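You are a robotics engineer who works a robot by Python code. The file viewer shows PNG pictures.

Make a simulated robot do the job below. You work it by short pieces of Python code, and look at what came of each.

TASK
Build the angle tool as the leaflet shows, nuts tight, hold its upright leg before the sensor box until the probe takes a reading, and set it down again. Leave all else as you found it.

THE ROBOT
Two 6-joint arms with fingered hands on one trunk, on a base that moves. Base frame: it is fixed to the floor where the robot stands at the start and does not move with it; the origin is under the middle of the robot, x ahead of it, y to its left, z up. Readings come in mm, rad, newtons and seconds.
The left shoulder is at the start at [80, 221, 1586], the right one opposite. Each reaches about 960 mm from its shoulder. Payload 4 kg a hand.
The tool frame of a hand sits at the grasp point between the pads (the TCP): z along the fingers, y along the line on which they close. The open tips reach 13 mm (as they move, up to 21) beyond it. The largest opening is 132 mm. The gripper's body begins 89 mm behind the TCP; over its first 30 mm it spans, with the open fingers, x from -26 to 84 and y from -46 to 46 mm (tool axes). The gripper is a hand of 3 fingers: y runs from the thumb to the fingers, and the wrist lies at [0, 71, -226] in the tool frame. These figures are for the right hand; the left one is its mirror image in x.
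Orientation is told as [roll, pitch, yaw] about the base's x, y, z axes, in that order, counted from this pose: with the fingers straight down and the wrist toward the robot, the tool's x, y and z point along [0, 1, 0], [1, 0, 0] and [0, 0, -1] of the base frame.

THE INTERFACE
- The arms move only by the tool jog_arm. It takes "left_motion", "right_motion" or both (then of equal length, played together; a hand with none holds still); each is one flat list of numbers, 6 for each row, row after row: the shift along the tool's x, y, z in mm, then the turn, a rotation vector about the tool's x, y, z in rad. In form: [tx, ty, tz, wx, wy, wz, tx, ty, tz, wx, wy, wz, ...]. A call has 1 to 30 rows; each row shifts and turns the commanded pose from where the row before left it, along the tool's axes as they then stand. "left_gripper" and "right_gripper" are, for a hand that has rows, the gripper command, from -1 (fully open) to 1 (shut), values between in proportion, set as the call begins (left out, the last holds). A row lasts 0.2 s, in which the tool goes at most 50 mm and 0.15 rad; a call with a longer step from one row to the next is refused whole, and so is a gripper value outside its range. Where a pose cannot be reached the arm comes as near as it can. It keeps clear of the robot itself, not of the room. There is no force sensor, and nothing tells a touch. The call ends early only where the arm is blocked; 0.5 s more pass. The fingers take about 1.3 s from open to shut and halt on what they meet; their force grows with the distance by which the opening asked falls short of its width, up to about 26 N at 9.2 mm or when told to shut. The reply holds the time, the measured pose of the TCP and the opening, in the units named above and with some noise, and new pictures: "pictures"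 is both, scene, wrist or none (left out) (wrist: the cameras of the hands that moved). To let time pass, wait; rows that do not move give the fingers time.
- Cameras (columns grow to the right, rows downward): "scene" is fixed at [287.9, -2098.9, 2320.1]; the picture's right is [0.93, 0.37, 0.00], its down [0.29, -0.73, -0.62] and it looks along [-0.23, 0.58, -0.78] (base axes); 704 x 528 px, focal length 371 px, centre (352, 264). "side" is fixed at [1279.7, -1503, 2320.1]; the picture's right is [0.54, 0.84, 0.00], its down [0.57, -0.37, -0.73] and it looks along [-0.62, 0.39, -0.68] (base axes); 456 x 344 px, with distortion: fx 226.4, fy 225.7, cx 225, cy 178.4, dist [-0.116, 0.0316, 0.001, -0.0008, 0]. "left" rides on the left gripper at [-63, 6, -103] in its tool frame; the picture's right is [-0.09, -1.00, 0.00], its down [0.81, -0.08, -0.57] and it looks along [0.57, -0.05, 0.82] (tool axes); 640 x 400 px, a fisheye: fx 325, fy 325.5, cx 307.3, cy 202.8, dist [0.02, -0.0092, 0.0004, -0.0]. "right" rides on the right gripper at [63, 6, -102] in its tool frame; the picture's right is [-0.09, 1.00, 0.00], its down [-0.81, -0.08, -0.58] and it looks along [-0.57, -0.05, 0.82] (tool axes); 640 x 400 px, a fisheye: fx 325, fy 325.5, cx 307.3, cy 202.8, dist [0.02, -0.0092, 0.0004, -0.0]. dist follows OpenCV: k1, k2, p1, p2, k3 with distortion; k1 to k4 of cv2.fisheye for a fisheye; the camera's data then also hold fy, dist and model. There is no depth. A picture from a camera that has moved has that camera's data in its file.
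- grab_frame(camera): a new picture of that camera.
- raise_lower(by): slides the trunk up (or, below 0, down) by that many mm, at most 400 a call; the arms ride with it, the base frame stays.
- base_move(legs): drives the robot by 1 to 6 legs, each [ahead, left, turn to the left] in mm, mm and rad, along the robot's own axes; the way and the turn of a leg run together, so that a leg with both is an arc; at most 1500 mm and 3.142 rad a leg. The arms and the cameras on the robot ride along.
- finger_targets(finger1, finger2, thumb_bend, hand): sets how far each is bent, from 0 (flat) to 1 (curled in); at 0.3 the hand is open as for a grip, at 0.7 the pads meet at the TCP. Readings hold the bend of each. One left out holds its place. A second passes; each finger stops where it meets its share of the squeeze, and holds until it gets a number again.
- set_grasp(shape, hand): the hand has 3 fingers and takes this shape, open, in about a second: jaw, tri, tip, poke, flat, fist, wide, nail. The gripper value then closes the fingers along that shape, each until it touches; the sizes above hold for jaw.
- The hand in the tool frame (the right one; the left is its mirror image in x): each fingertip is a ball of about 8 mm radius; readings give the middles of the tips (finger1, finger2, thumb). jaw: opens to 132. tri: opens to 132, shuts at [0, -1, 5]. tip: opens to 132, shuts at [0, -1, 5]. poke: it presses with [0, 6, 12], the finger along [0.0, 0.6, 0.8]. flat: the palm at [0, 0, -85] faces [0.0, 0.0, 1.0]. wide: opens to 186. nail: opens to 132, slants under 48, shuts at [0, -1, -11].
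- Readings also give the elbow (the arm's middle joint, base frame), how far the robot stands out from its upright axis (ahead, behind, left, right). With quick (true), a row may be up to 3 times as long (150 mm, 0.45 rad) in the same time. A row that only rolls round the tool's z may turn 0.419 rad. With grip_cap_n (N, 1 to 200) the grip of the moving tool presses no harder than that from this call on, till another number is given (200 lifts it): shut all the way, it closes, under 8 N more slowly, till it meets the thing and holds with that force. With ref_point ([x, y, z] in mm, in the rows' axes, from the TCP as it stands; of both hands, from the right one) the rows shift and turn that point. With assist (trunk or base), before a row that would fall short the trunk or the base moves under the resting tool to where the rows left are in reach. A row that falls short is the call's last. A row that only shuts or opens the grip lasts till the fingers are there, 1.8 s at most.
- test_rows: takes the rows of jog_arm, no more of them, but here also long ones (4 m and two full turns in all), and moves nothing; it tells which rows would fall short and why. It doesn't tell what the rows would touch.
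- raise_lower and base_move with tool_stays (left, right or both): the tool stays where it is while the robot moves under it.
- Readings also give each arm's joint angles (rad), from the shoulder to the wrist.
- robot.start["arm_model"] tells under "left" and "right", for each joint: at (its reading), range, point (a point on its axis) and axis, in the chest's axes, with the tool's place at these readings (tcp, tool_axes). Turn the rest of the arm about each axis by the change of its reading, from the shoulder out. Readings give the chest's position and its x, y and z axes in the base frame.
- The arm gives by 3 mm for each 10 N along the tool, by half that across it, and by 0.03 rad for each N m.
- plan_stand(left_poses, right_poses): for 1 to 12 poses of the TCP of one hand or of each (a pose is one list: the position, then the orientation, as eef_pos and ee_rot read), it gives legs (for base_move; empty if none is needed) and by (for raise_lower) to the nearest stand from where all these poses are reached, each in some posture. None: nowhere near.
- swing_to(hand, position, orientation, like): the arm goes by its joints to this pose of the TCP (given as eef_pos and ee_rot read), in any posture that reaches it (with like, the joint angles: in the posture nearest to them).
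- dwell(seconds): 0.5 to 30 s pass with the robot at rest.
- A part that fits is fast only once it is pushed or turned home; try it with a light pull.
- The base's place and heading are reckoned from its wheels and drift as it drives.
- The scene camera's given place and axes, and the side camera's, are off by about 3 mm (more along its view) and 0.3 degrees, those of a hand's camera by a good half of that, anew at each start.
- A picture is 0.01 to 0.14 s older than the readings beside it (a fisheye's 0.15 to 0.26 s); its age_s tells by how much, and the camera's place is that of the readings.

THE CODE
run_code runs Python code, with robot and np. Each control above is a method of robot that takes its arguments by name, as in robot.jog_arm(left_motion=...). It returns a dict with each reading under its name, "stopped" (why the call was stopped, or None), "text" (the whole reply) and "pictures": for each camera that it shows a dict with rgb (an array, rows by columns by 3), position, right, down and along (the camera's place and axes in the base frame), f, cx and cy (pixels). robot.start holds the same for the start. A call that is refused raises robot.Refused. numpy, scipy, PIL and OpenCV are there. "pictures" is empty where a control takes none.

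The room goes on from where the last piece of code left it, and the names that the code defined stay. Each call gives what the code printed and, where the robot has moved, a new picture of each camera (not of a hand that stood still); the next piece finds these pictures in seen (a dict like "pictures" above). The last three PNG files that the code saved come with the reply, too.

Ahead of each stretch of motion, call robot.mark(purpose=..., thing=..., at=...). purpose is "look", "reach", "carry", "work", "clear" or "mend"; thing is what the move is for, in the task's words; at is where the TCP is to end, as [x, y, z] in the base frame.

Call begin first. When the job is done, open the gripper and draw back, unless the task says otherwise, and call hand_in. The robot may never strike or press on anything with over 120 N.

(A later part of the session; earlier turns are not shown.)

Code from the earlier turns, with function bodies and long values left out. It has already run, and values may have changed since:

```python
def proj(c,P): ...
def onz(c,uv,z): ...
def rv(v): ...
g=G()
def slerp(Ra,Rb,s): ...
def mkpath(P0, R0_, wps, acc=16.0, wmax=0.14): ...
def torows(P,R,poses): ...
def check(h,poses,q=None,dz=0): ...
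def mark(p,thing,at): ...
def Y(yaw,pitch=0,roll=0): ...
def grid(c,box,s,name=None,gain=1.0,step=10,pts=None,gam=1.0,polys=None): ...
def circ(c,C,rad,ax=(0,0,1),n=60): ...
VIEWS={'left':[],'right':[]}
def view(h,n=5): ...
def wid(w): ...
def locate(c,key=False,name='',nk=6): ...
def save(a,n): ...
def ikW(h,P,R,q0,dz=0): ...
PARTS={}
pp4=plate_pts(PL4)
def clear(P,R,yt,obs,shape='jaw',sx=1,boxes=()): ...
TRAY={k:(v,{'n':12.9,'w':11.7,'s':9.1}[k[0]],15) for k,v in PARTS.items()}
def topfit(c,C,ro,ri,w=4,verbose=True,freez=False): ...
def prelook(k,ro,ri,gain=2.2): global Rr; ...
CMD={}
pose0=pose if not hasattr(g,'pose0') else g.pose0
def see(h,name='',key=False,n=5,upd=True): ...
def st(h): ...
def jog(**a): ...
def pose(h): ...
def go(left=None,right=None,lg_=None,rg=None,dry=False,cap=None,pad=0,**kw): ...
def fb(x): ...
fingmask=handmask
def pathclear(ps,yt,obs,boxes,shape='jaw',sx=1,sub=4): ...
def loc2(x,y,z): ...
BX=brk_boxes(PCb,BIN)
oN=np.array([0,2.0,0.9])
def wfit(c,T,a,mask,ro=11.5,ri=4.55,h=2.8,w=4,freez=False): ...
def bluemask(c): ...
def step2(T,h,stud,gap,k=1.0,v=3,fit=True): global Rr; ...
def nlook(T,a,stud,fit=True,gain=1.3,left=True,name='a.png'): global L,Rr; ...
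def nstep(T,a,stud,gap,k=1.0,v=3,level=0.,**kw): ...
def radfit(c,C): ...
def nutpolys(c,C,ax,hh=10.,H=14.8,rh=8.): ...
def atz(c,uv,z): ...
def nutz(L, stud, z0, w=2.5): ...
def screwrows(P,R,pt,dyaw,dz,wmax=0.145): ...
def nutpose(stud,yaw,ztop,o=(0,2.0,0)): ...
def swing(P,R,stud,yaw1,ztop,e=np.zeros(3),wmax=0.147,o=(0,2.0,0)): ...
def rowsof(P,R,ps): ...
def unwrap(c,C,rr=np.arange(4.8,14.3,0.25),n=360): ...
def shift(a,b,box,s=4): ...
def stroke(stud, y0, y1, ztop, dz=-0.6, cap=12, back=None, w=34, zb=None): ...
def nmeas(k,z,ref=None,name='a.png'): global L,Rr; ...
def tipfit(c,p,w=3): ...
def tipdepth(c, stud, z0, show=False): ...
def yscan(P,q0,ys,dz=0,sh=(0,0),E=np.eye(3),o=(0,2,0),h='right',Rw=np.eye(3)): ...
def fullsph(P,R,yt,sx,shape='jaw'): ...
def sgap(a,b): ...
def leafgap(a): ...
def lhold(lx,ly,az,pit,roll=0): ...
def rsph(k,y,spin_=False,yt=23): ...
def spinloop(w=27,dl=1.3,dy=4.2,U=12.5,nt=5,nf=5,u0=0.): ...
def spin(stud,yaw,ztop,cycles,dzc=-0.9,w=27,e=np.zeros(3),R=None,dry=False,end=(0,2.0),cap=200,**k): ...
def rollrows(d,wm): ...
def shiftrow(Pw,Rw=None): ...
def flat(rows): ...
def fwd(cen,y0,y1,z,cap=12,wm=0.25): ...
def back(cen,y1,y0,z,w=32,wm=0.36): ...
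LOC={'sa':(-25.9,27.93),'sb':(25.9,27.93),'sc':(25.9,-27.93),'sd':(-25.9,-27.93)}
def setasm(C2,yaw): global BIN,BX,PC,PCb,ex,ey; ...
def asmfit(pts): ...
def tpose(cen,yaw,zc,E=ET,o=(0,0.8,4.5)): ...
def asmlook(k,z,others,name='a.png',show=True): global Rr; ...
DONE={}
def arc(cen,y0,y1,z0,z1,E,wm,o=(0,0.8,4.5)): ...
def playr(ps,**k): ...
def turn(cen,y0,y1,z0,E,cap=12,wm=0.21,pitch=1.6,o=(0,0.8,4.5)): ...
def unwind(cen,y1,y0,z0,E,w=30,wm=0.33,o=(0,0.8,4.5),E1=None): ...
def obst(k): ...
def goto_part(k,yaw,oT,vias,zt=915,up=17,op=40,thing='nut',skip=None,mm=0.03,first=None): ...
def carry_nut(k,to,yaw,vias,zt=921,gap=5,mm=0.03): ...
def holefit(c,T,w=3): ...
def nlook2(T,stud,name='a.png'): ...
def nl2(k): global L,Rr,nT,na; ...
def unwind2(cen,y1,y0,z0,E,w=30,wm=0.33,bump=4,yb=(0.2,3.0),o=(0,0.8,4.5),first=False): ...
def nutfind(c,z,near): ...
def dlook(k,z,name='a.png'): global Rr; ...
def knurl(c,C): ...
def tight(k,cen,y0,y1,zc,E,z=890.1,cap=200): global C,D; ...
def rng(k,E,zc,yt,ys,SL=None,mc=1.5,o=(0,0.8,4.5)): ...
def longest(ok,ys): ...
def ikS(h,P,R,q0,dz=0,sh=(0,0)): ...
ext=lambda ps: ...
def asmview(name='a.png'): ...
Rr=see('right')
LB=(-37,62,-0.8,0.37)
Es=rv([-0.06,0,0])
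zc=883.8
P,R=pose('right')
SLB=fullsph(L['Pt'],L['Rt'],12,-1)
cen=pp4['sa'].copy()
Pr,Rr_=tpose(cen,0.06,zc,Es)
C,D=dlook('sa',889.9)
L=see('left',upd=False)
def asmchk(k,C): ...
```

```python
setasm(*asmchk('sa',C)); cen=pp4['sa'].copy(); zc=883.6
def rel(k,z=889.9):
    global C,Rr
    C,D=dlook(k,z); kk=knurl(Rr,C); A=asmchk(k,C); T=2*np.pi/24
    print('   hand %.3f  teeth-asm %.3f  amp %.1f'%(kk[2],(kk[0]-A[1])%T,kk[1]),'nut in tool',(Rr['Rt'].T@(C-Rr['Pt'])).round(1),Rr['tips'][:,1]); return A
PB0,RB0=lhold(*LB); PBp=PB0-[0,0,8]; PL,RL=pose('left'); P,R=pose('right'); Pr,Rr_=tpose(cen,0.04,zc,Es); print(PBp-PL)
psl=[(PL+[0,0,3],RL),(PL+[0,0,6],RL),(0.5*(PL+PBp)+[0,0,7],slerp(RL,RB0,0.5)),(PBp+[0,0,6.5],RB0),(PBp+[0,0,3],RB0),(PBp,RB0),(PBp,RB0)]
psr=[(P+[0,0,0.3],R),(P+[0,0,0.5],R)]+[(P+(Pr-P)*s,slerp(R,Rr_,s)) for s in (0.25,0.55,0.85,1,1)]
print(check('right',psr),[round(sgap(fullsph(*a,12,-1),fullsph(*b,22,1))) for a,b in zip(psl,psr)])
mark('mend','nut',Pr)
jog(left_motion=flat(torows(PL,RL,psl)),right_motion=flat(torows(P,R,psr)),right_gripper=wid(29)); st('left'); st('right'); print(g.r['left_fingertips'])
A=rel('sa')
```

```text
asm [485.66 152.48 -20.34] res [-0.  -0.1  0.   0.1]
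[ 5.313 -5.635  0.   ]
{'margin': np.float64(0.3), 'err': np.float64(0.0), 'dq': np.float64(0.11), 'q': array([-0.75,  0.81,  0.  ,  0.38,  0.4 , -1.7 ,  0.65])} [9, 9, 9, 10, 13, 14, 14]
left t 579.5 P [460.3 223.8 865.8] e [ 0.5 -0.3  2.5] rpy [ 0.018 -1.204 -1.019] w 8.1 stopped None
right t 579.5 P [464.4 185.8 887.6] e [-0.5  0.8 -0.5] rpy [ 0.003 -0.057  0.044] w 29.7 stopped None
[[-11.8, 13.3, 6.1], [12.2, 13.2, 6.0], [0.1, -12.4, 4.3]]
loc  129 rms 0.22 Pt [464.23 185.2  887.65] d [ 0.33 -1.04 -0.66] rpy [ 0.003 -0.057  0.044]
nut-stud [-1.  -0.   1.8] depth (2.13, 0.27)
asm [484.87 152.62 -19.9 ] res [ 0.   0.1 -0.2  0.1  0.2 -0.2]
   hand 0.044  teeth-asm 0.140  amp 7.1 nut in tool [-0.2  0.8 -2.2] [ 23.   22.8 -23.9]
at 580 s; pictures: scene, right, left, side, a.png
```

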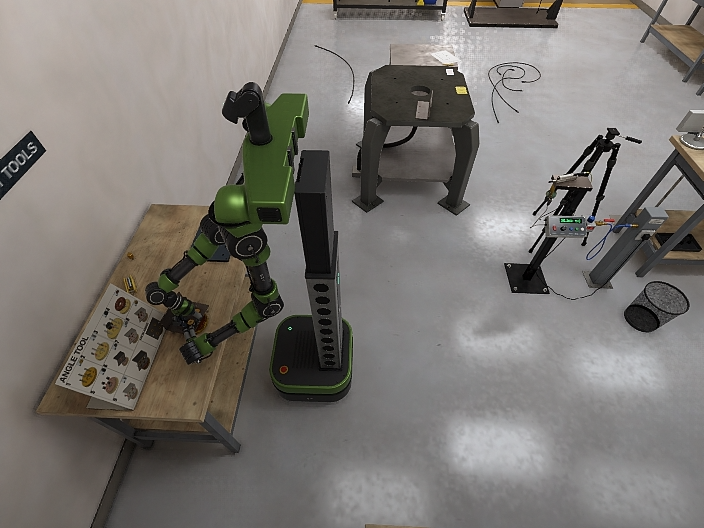

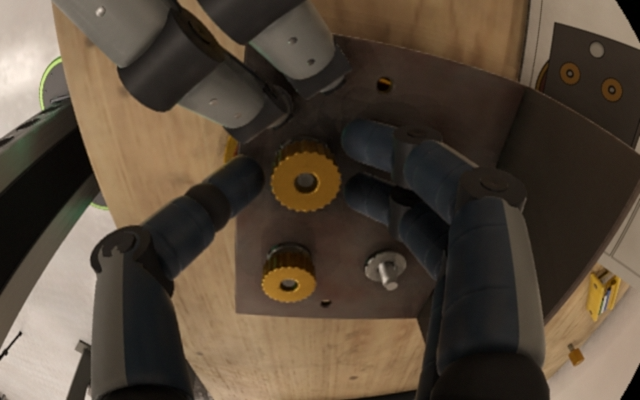

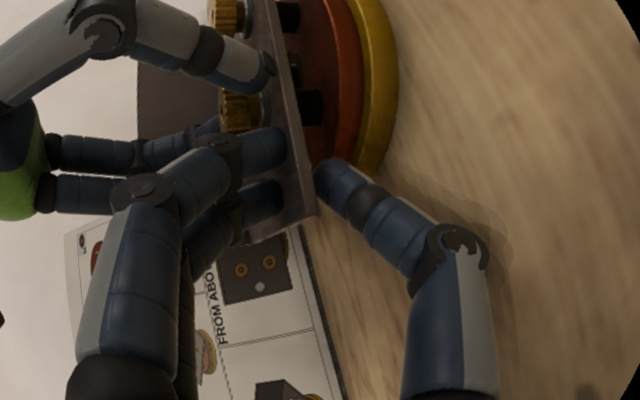

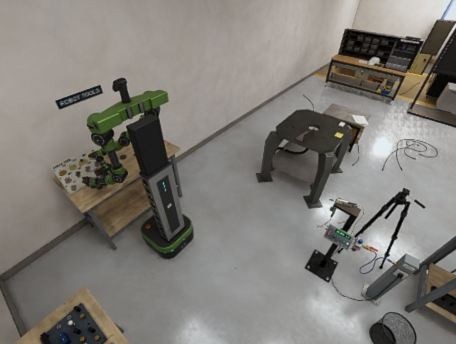

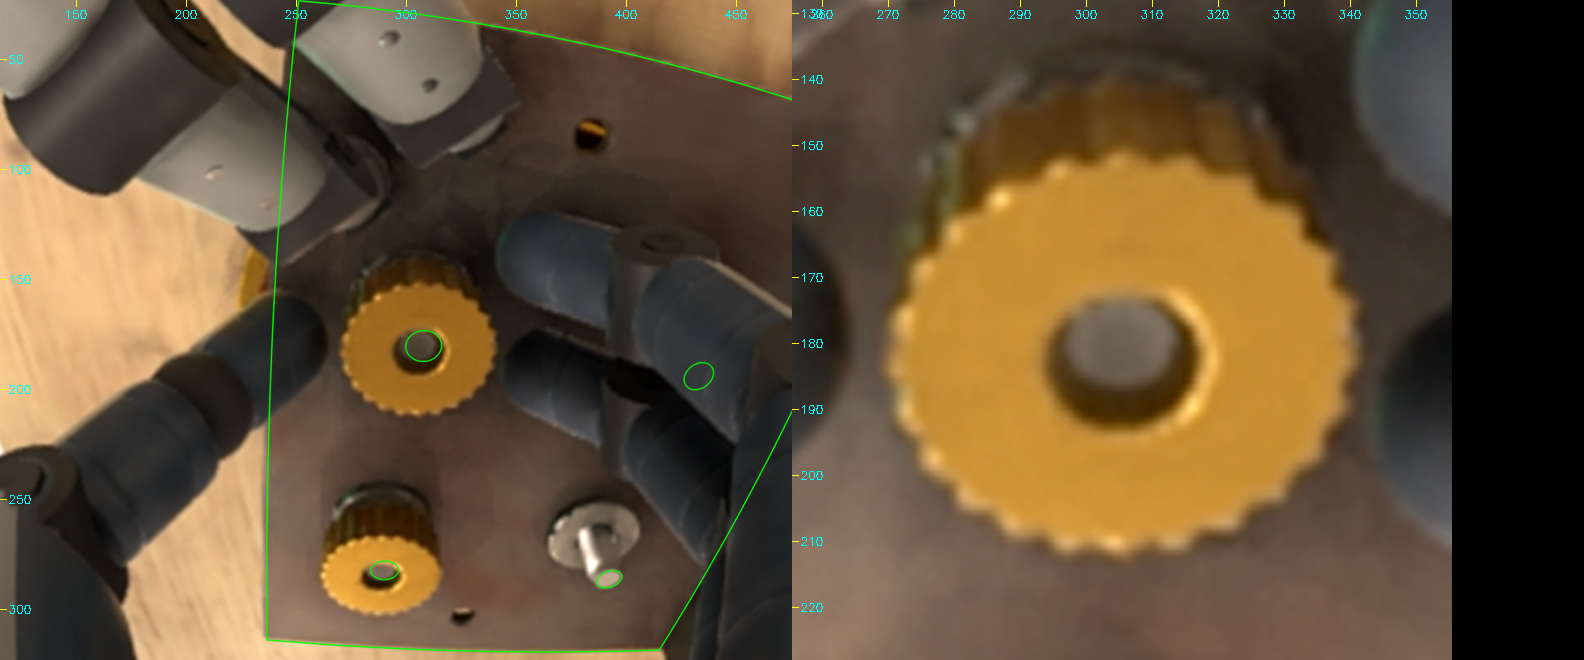

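```python
setasm(*A); cen=pp4['sa'].copy(); y=0.04; mark('work','nut',tpose(cen,-0.3,zc,Es)[0])
p=tpose(cen,y,zc,Es); playr([p]*3+[tpose(cen,y-0.04,zc,Es),tpose(cen,y-0.09,zc,Es)],right_gripper=1,grip_cap_n=12); y-=0.09; rel('sa')
playr([tpose(cen,y-0.05,zc,Es),tpose(cen,y-0.10,zc,Es)]); y-=0.10; A=rel('sa')
```

```text
t 581.5 e [-2.3  2.3 -1.1] rot err [0.003 0.006 0.   ] [12.2, 18.7, -18.7] None
loc  108 rms 0.33 Pt [463.19 186.26 887.65] d [ 1.86 -1.88  0.47] rpy [ 0.002 -0.054 -0.048]
nut-stud [ 0.3 -0.   1.8] depth (2.11, 0.26)
asm [485.04 152.61 -20.26] res [ 0.   0.1 -0.  -0.1]
   hand -0.048  teeth-asm 0.067  amp 8.8 nut in tool [-1.   2.3 -2.1] [ 12.2  18.7 -18.7]
  t 582.5 e [0.7 3.3 0.9] rot err [-0.002  0.003  0.004] [10.0, 23.1, -15.2] None
loc  131 rms 0.27 Pt [463.06 187.7  889.44] d [-1.9  -1.06  0.79] rpy [-0.002 -0.056 -0.146]
nut-stud [ 2.  -4.   1.8] depth (2.05, 0.27)
asm [486.5  148.57 -21.23] res [ 0.1  0.2 -0.1 -0.2]
   hand -0.146  teeth-asm 0.061  amp 7.2 nut in tool [-6.   4.9 -0.2] [ 10.   23.1 -15.2]
at 583 s; pictures: scene, right, side, a.png
```

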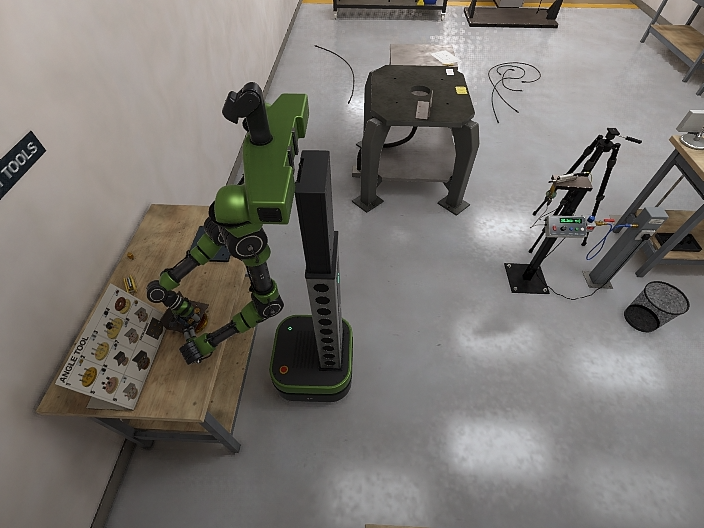

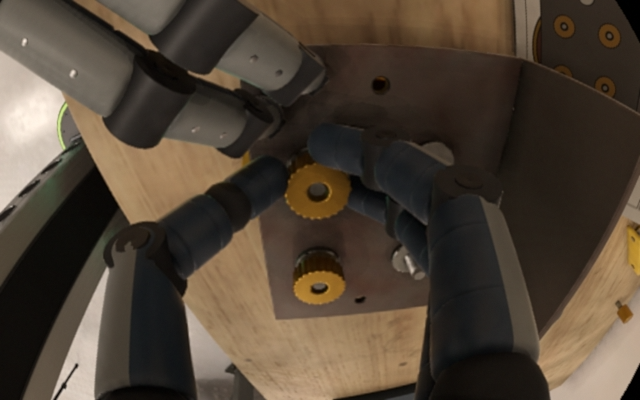

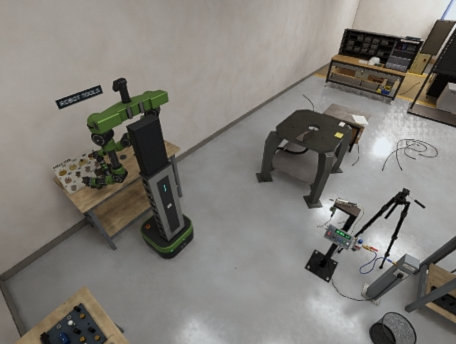

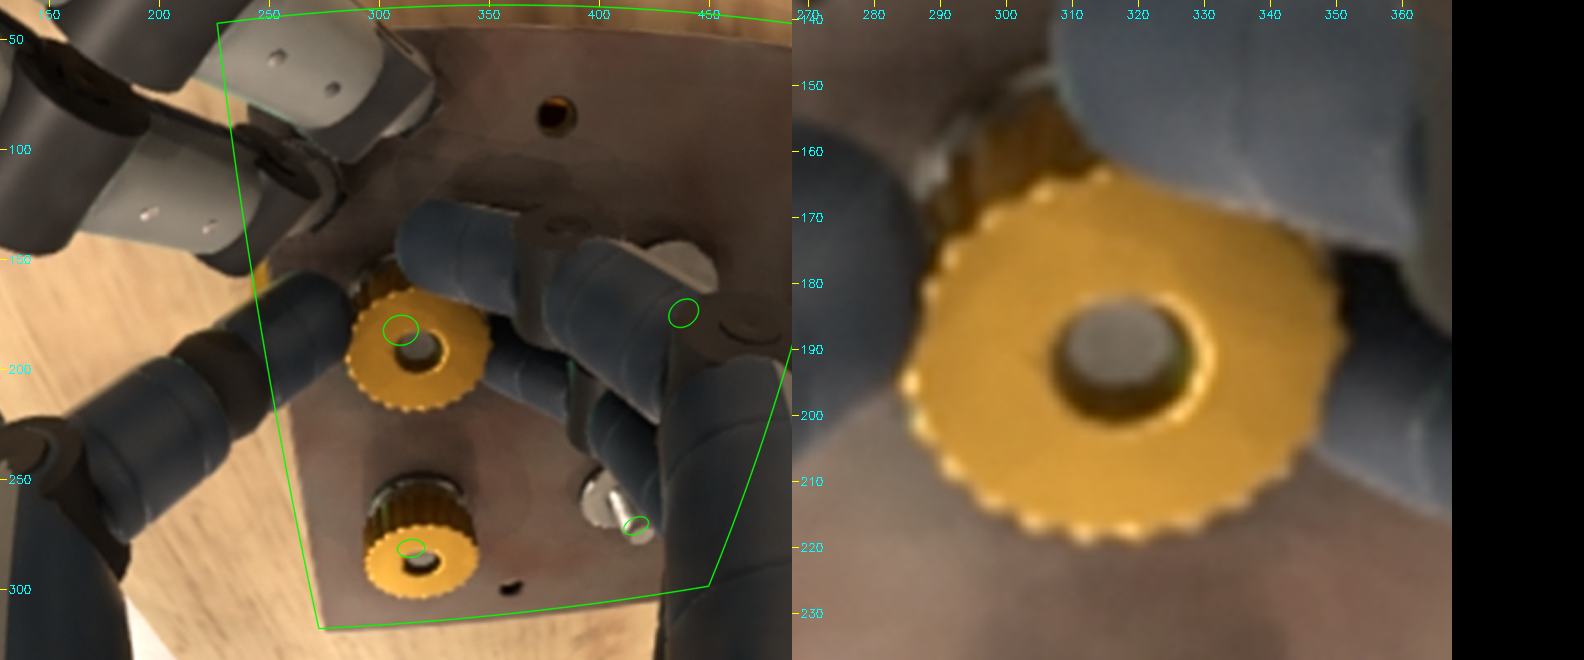

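```python
setasm(*A); cen=pp4['sa'].copy(); zc=884.8; P,R=pose('right'); Pr,Rr_=tpose(cen,0.02,zc,Es)
psr=[(P+[0,0,0.3],R),(P+[0,0,0.5],R)]+[(P+(Pr-P)*s,slerp(R,Rr_,s)) for s in (0.4,0.8,1,1)]
mark('work','nut',tpose(cen,-0.2,zc,Es)[0])
playr(psr,right_gripper=wid(29)); Rr=see('right'); A=rel('sa'); setasm(*A); cen=pp4['sa'].copy()
p=tpose(cen,0.02,zc,Es); playr([p]*4,right_gripper=1,grip_cap_n=12); A=rel('sa')
```

```text
t 585.3 e [-0.7  2.1 -0.6] rot err [-0.002  0.003  0.004] [22.4, 21.8, -23.9] None
loc  113 rms 0.25 Pt [465.03 182.53 888.17] d [-0.32 -1.32 -0.95] rpy [-0.001 -0.056  0.024]
   err vs cmd [-0.96  1.22 -1.07] [-0.001  0.004  0.004]
loc  121 rms 0.24 Pt [465.03 182.53 888.16] d [-0.33 -1.32 -0.96] rpy [-0.001 -0.056  0.024]
nut-stud [ 0.9 -1.2  1.8] depth (1.86, 0.29)
asm [487.41 147.38 -21.46] res [ 0.1  0.  -0.3  0.1  0.2 -0.1]
   hand 0.024  teeth-asm 0.132  amp 8.4 nut in tool [-2.4  3.  -1.6] [ 22.4  21.8 -23.9]
  t 587.3 e [-1.1  2.1  0.4] rot err [-0.001  0.005  0.004] [15.2, 17.0, -17.8] None
loc  115 rms 0.25 Pt [466.24 181.27 889.09] d [ 0.86 -1.29 -1.21] rpy [-0.001 -0.055  0.023]
nut-stud [-0.  -0.1  1.8] depth (2.13, 0.25)
asm [487.42 147.31 -21.41] res [ 0.   0.1 -0.2  0.1  0.2 -0.1]
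   hand 0.023  teeth-asm 0.135  amp 7.7 nut in tool [-1.3  1.8 -0.7] [ 15.2  17.  -17.8]
at 587 s; pictures: scene, right, side, a.png
```

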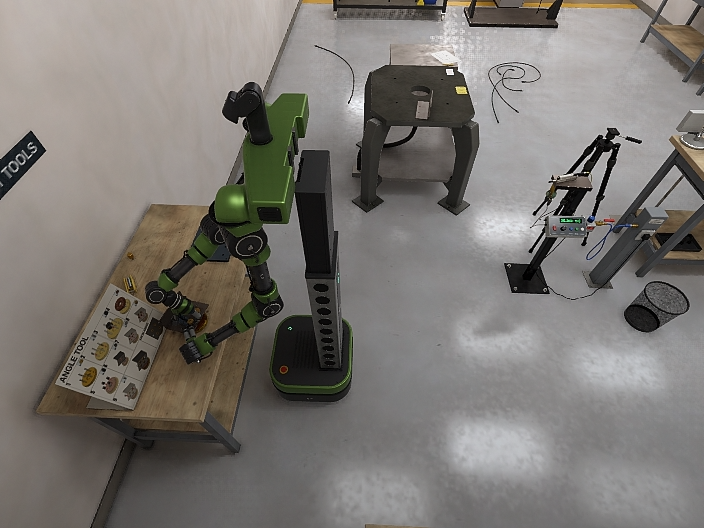

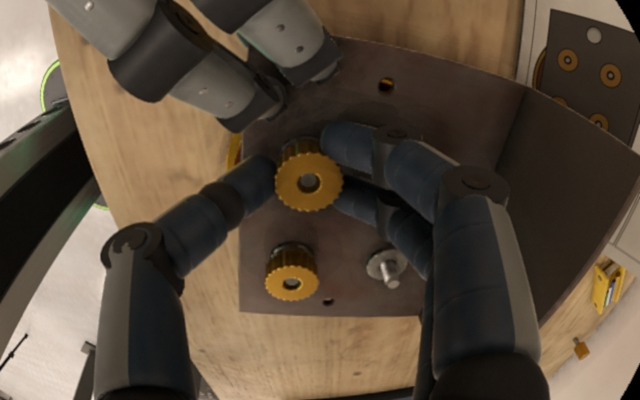

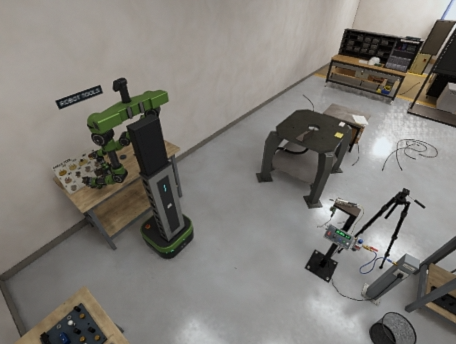

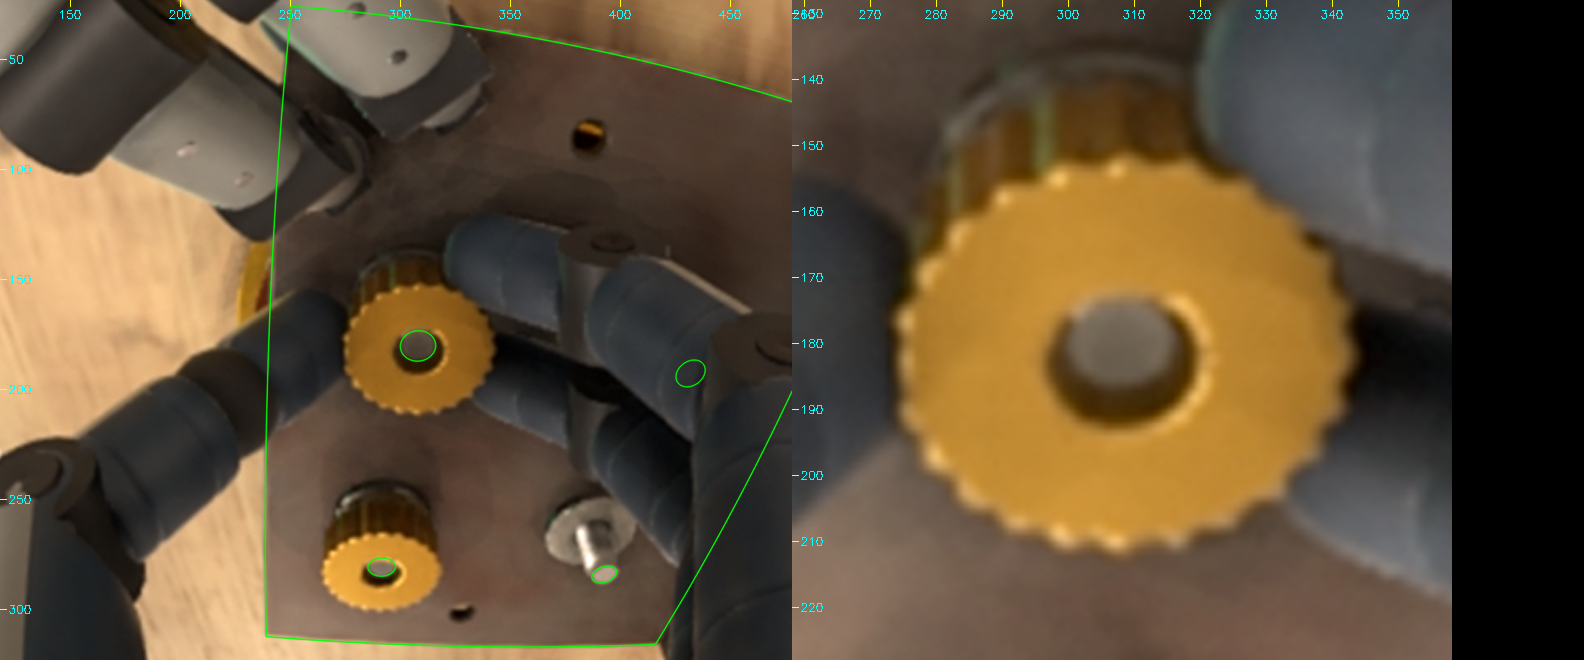

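```python
c2=cen+[0.3,-0.9,0]
playr([tpose(c2,0.02,zc-0.4,Es),tpose(c2,-0.06,zc-0.4,Es),tpose(c2,-0.16,zc-0.4,Es)],right_gripper=1,grip_cap_n=200)
Ra=view('right',1)
P,R=pose('right'); playr([(P+[0,0,0.3],R),(P+[0,0,0.6],R),(P+[0,0,1],R)],right_gripper=wid(31))
Rr=locate(Ra,False,'')
try:
    C=nutfind(Rr,889.9,pp4['sa']); kk=knurl(Rr,C); A=asmchk('sa',C); print('loaded: teeth-asm %.3f'%((kk[0]-A[1])%(2*np.pi/24)),(Rr['Rt'].T@(C-Rr['Pt'])).round(1))
except Exception as e: print('x',e)
save(grid(Rr,(180,60,440,330),3.5,None,1.4,step=50),'c.png')
A=rel('sa')
```

```text
t 588.4 e [7.3 1.3 6. ] rot err [-0.    -0.014 -0.001] [-4.7, 12.1, 3.7] None
Traceback (most recent call last):
  File "code310", line 4, in <module>
    P,R=pose('right'); playr([(P+[0,0,0.3],R),(P+[0,0,0.6],R),(P+[0,0,1],R)],right_gripper=wid(31))
        ~~~~^^^^^^^^^
  File "code153", line 15, in pose
    assert np.linalg.norm(P-P0)<g.tol and np.linalg.norm(lg(R@R0.T))<0.05,('cmd/meas differ',P-P0)
           ^^^^^^^^^^^^^^^^^^^^^^^^^^^^^^^^^^^^^^^^^^^^^^^^^^^^^^^^^^^^^^
AssertionError: ('cmd/meas differ', array([-7.541, -1.269, -5.941]))
at 589 s; pictures: scene, right, side
```

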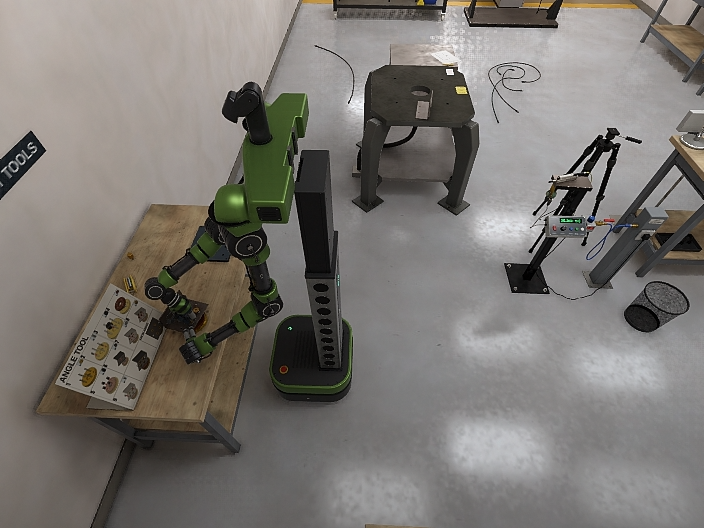

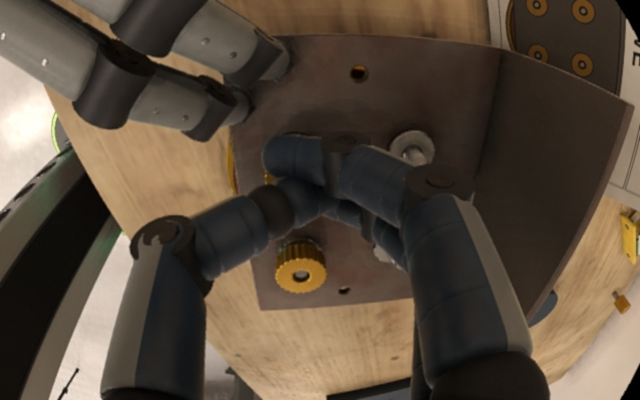

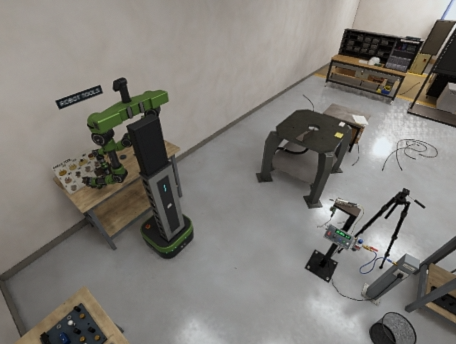

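```python
P,R,_=CMD['right']; mark('clear','nut',P+[0,0,22])
jog(right_motion=flat(torows(P,R,[(P+[2,0,6],R),(P+[3,0,13],R),(P+[3,0,19],R)])))
P,R,_=CMD['right']
jog(right_motion=flat(torows(P,R,[(P+[0,-1,3],R),(P+[-1,-3,6],R),(P+[-1,-4,7],R)])),right_gripper=wid(40)); st('right')
Rr=see('right'); L=see('left',upd=False); asmview('b.png')
A=rel('sa')
```

```text
right t 591.4 P [468.7 177.9 915.3] e [-0.6  2.4  0.5] rpy [ 0.    -0.062 -0.161] w 40.5 stopped None
loc  153 rms 0.36 Pt [469.11 176.47 914.52] d [ 0.69 -2.04 -1.41] rpy [-0.001 -0.061 -0.161]
   err vs cmd [-0.19  1.01 -0.33] [-0.001 -0.001 -0.002]
loc  144 rms 0.36 Pt [459.98 224.92 866.82] d [ 0.47  2.04 -0.46] rpy [ 0.017 -1.207 -1.019]
loc  151 rms 0.37 Pt [469.11 176.47 914.53] d [ 0.7  -2.04 -1.39] rpy [-0.001 -0.061 -0.161]
nut-stud [ 4.2 -2.5  1.8] depth (1.93, 0.24)
asm [490.73 144.51 -24.21] res [ 0.   0.1 -0.  -0.1]
   hand -0.161  teeth-asm 0.152  amp 4.9 nut in tool [ 1.7  1.4 24.8] [ 27.2  28.1 -29.1]
at 591 s; pictures: scene, right, side, b.png, a.png
```

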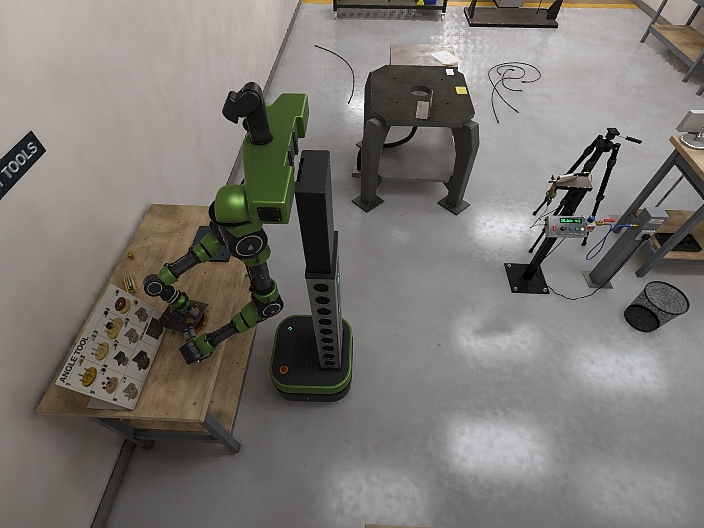

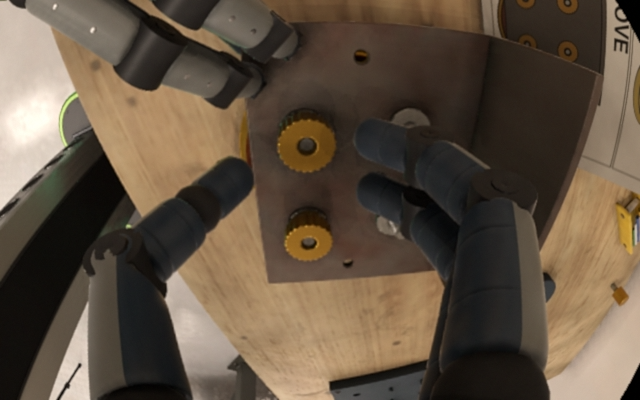

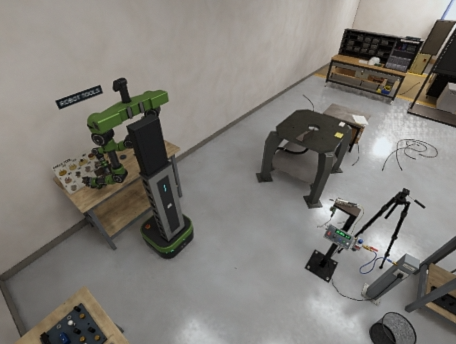

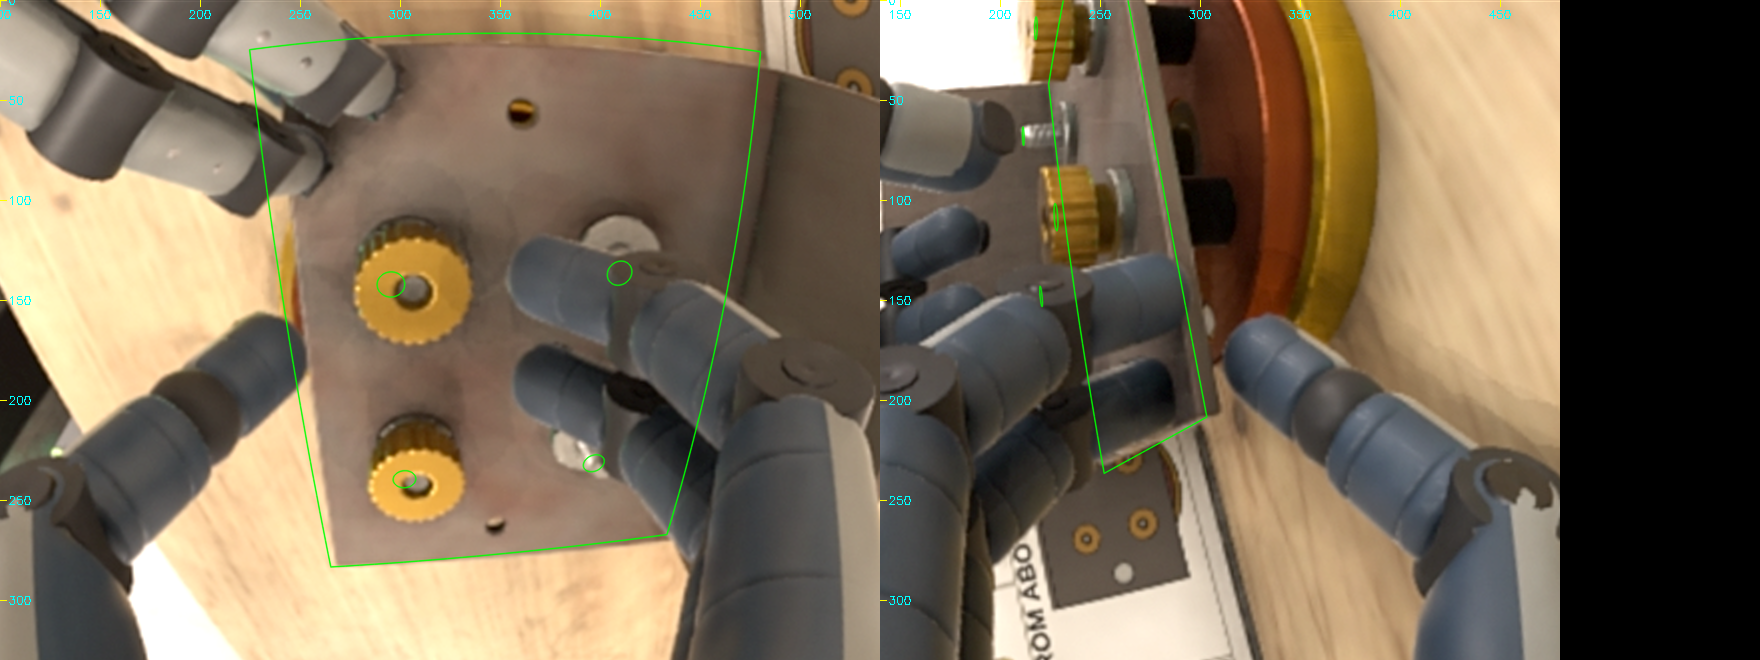

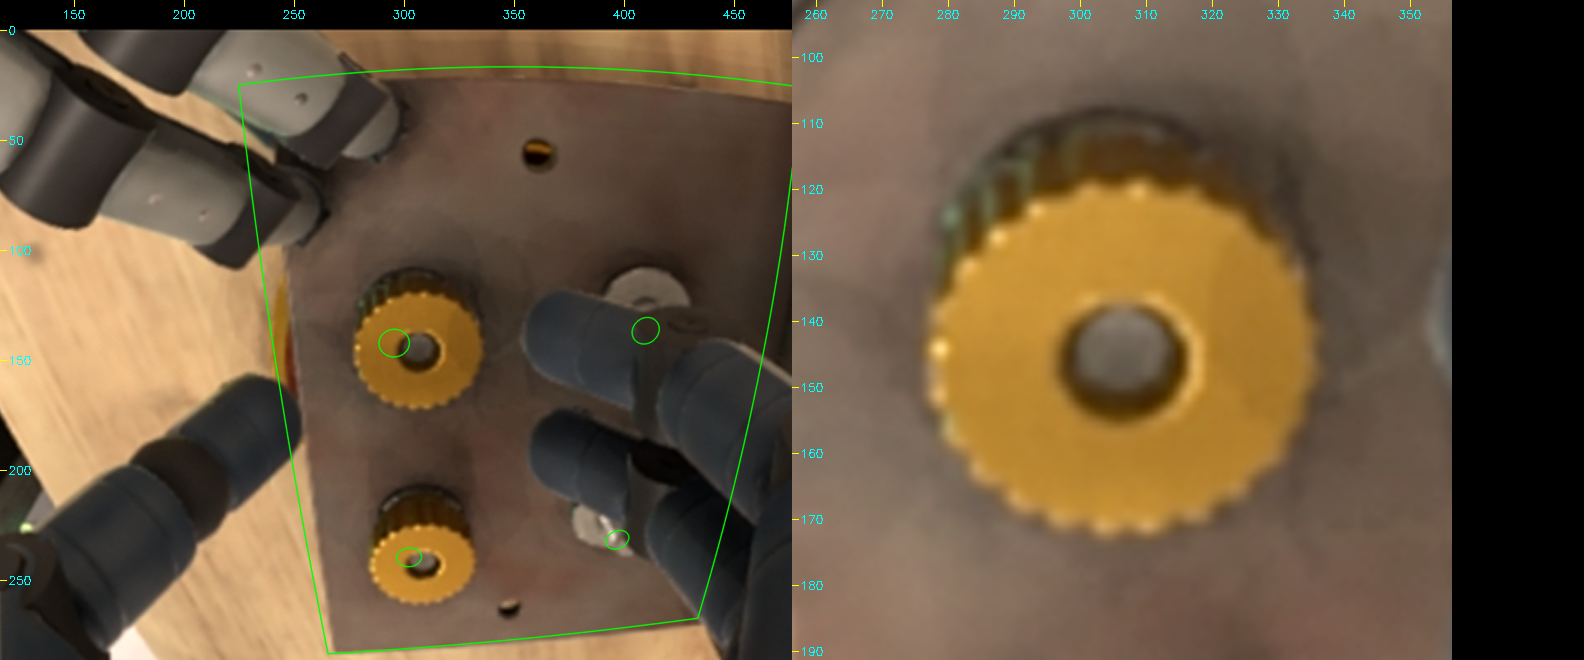

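```python
setasm(*A); DONE['sa']=889.9; DONE['sd']=889.9
print(oN,{k:v for k,v in PARTS.items() if k in TRAY},TRAY)
for k in ('nutB','nutC'):
    for yaw in (-2.4,-2.2,-2.0,-1.8,-1.6,-1.4):
        Rs=Y(yaw); Pg=PARTS[k]-Rs@np.array(oN,float); q,e,m=ikW('right',Pg,Rs,[0.2,0.5,0,0.9,0.4,-1.3,1.4])
        print(k,yaw,clear(Pg,Rs,28,{j:o for j,o in TRAY.items() if j!=k}),round(m,2),q.round(2))
print([k for k in VIEWS][-30:] if isinstance(VIEWS,dict) else len(VIEWS))
```

```text
[0.  2.  0.9] {'nutB': array([ 487.8, -336.3,  851.7]), 'nutC': array([ 489.8, -390.4,  851.7])} {'nutB': (array([ 487.8, -336.3,  851.7]), 12.9, 15), 'nutC': (array([ 489.8, -390.4,  851.7]), 12.9, 15), 'b1': (array([ 438., -355.,  878.]), 9, 40), 'b2': (array([ 437., -411.,  878.]), 9, 40)}
nutB -2.4 (-7.615802605767362, 'b1') 0.73 [ 0.41  0.04  0.    1.48  0.66 -1.27  1.86]
nutB -2.2 (-0.9041879753873019, 'b1') 0.61 [ 0.42  0.08  0.    1.43  0.69 -1.4   1.69]
nutB -2.0 (1.2281877330161999, 'nutC') 0.48 [ 0.43  0.12  0.    1.39  0.7  -1.52  1.53]
nutB -1.8 (1.0416414648166201, 'nutC') 0.37 [ 0.42  0.16  0.    1.34  0.68 -1.64  1.37]
nutB -1.6 (3.731513698367105, 'nutC') 0.26 [ 0.42  0.19  0.    1.29  0.65 -1.75  1.21]
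nutB -1.4 (2.514547901958985, 'nutC') 0.16 [ 0.4   0.23  0.    1.24  0.59 -1.85  1.05]
nutC -2.4 (-4.612324229341132, 'b2') 0.67 [ 0.53  0.12  0.    1.39  0.68 -1.33  1.76]
nutC -2.2 (1.0857791549433422, 'b2') 0.55 [ 0.54  0.16  0.    1.34  0.7  -1.46  1.59]
nutC -2.0 (6.495102922764788, 'nutB') 0.43 [ 0.54  0.2   0.    1.29  0.69 -1.58  1.43]
nutC -1.8 (1.2218437130003466, 'nutB') 0.32 [ 0.53  0.24  0.    1.23  0.66 -1.69  1.27]
nutC -1.6 (-1.5639784359265665, 'nutB') 0.22 [ 0.52  0.28  0.    1.18  0.62 -1.79  1.11]
nutC -1.4 (-0.9775396395158777, 'nutB') 0.13 [ 0.5   0.31  0.    1.13  0.55 -1.87  0.94]
['left', 'right']
at 591 s; pictures: none, as the robot has not moved
```

```python
def reseat():
    PB0,RB0=lhold(*LB); PBp=PB0-[0,0,8]; PL,RL=pose('left'); print('left shift',(PBp-PL).round(1))
    return [(PL+[0,0,7],RL,3,2),(PBp+[0,0,7],RB0,4,2),(PBp,RB0,3)]
def goto2(k,yaw,oT,vias,wl=None,zt=922,up=17,op=40,thing='nut',skip=None,first=None,dry=False):
    P,R=pose('right'); Rs=Y(yaw); Pg=PARTS[k]-Rs@oT; Pe=Pg+[0,0,up]
    w=[] if first is None else list(first)
    w+=[(loc2(x,y,zt),r_ if np.ndim(r_) else Y(r_),45,b) for x,y,r_,b in vias]+[(np.r_[Pe[0]+2,Pe[1]+14,max(zt-6,Pe[2]+20)],Rs,45,25),(Pe+[0,0,6],Rs,25,5),(Pe,Rs,8)]
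    ps=mkpath(P,R,w); ck=check('right',ps); pc=pathclear([(P,R)]+ps,op/2+8,{**obst(skip),**{j:o for j,o in TRAY.items() if j!=k}},BX)
    SL=fullsph(*pose0('left'),12,-1); gl=min(sgap(SL,fullsph(p,r,op/2+8,1)) for p,r in ps[:8])
    print(len(ps),ck,pc[0],min(pc[1:]),'left gap',round(gl))
    if dry: print(pc); return
    assert ck['margin']>0.03 and ck['err']<0.002 and min(pc[1:])[0]>3 and gl>8
    mark('reach',thing,Pg); go(right=w,left=wl,rg=wid(op),pad=1)
LB=(-36,60,-0.8,0.37)
goto2('nutC',-2.0,oN,[(-32,-25,Y(-0.45)@rv([-0.04,0,0]),25),(-20,-160,-1.0,60)],wl=reseat(),zt=924)
C=prelook('nutC',12.6,4.3); save(grid(Rr,(100,0,540,400),2.5,None,1.6,gam=0.8,step=50,polys=[circ(Rr,TRAY[j][0],TRAY[j][1]) for j in TRAY]),'b.png')
```

```text
left shift [ 8.3 -9.2 -0. ]
18 {'margin': np.float64(0.14), 'err': np.float64(0.0), 'dq': np.float64(0.16), 'q': array([ 0.54,  0.19,  0.  ,  1.35,  0.69, -1.62,  1.46])} (17.4, 'sa') (10.2, 'b2') left gap 29
left t 596.3 P [468.8 214.6 867.4] e [ 0.6 -0.3  4.1] rpy [ 0.034 -1.206 -1.072] w 6.8 stopped None
right t 596.3 P [ 488.4 -387.4  870.8] e [-2.2  1.2  1.2] rpy [-0.002  0.001 -2.004] w 40.4 stopped None
loc  158 rms 0.29 Pt [ 487.55 -387.59  870.15] d [-0.84 -0.24 -1.57] rpy [-0.001  0.001 -2.004]
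   err vs cmd [-3.08  1.    0.55] [ 0.001  0.001 -0.004]
edgefit [ 489.86 -389.71] rms 0.36
moved [0.059 0.691 0.   ] in tool [ 3.003  0.97  18.445] [[11.9, 27.2, 5.0], [-12.6, 28.1, 5.0], [-0.1, -29.7, 4.0]]
at 596 s; pictures: scene, right, left, side, a.png, b.png
```

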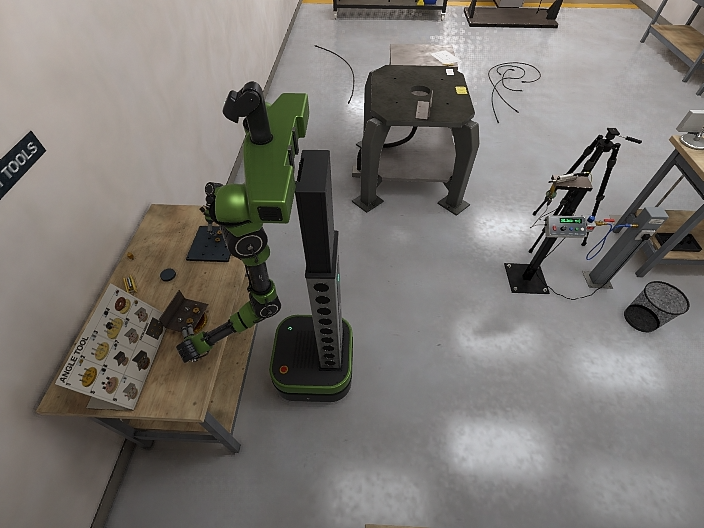

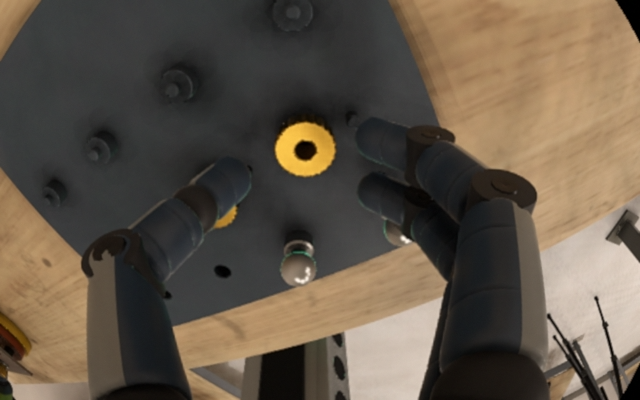

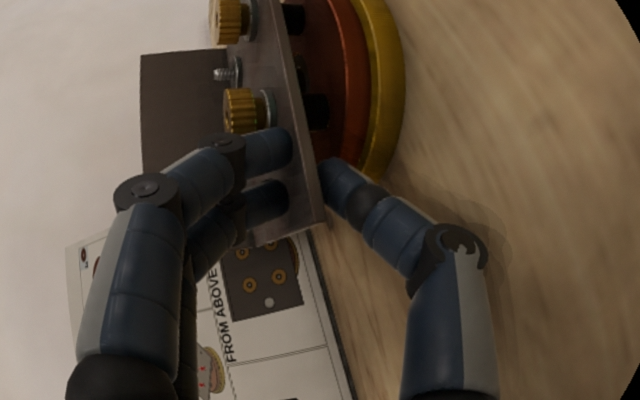

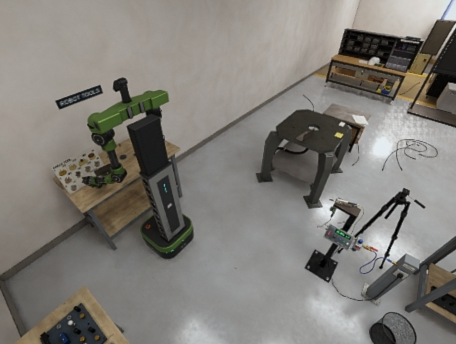

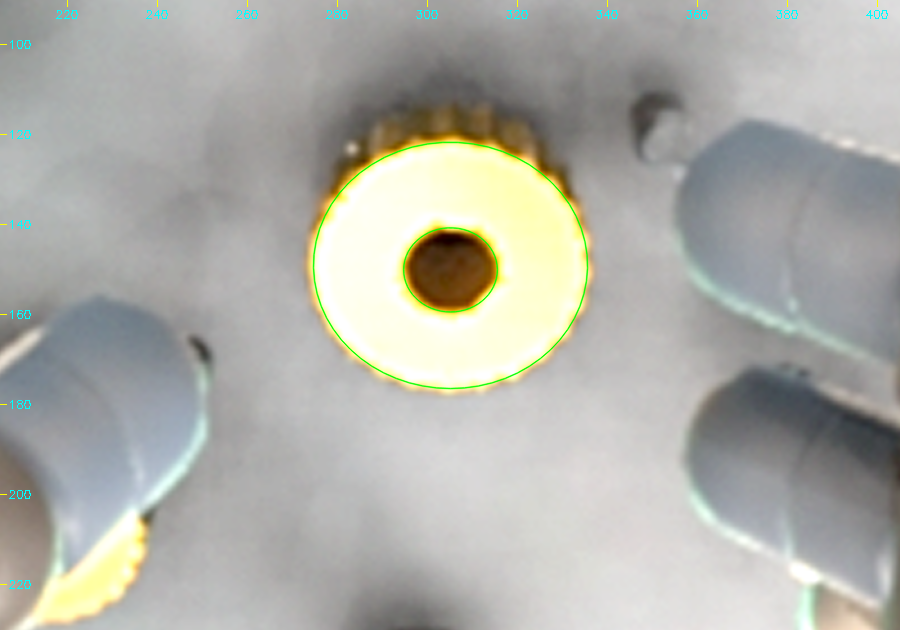

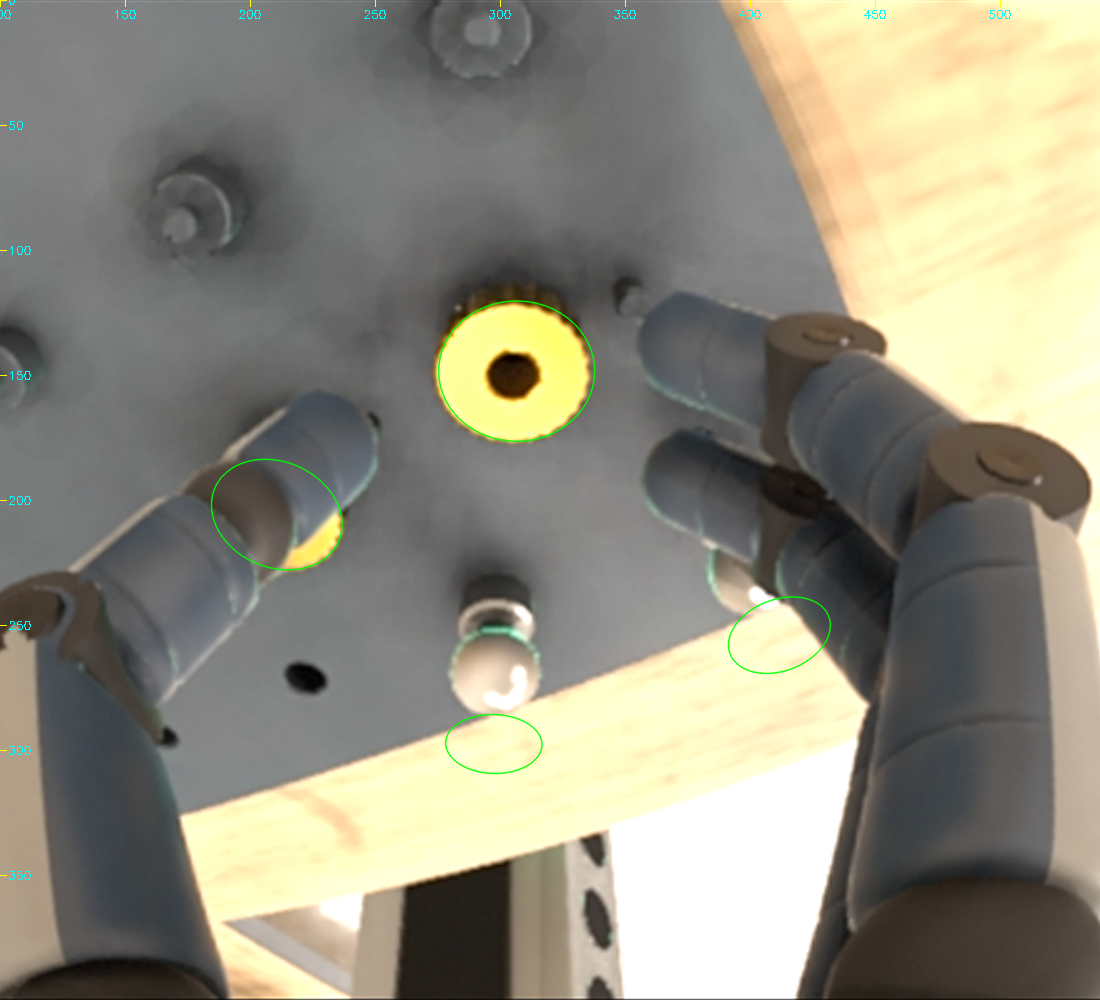

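```python
pb=onz(Rr,(350.5,116),836.9); print('peg base',pb,'rel nut',pb-C)
for z in (841,843,845): print(z,onz(Rr,(353,120.5),z))
pg2=onz(Rr,(249,168),838); print('other peg?',pg2-C)
for yaw in (-2.3,-2.2,-2.1,-2.0,-1.9,-1.8,-1.7,-1.6):
    Rs=Y(yaw); Pg=C-Rs@oN
    ob={j:o for j,o in TRAY.items() if j!='nutC'}
    print(yaw,(Rs.T@(pb-Pg)).round(1),(Rs.T@(pg2-Pg)).round(1),[clear(Pg,Rs,yt,{'peg':(np.r_[pb[:2],843.5],3,7)})[0].__round__(1) for yt in (16,20,24,28)],clear(Pg,Rs,23,ob))
grid(Rr,(220,90,400,200),7,'a.png',2.5,gam=0.8,step=20)
```

```text
peg base [ 488.159 -412.005  836.9  ] rel nut [ -1.7   -22.295 -14.8  ]
841 [ 487.351 -412.254  841.   ]
843 [ 488.156 -412.372  843.   ]
845 [ 488.961 -412.489  845.   ]
other peg? [ -0.108  31.22  -13.7  ]
-2.3 [13.6 19.8 15.7] [-20.9 -21.2  14.6] [-3.1, -3.2, -2.9, -0.6] (-0.7030999690302746, 'b2')
-2.2 [11.7 21.  15.7] [-18.5 -23.2  14.6] [-2.7, -3.5, -3.2, -1.6] (1.9884652816488124, 'b2')
-2.1 [ 9.8 22.1 15.7] [-15.9 -24.9  14.6] [-2.0, -3.2, -3.2, -2.1] (5.381990660565849, 'b2')
-2.0 [ 7.7 23.  15.7] [-13.1 -26.3  14.6] [-0.8, -2.7, -3.0, -1.9] (7.789714329236681, 'nutB')
-1.9 [ 5.6 23.6 15.7] [-10.2 -27.5  14.6] [0.7, -1.4, -2.0, -1.1] (5.357592554551683, 'nutB')
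-1.8 [ 3.4 24.1 15.7] [ -7.2 -28.4  14.6] [2.3, 0.3, -0.4, 0.2] (3.374731905571835, 'nutB')
-1.7 [ 1.2 24.3 15.7] [ -4.1 -28.9  14.6] [4.0, 2.2, 1.4, 2.0] (1.956799376938445, 'nutB')
-1.6 [-1.  24.3 15.7] [ -1.  -29.2  14.6] [4.1, 2.3, 1.5, 2.1] (1.1780576222370733, 'nutB')
at 596 s; pictures: a.png
```

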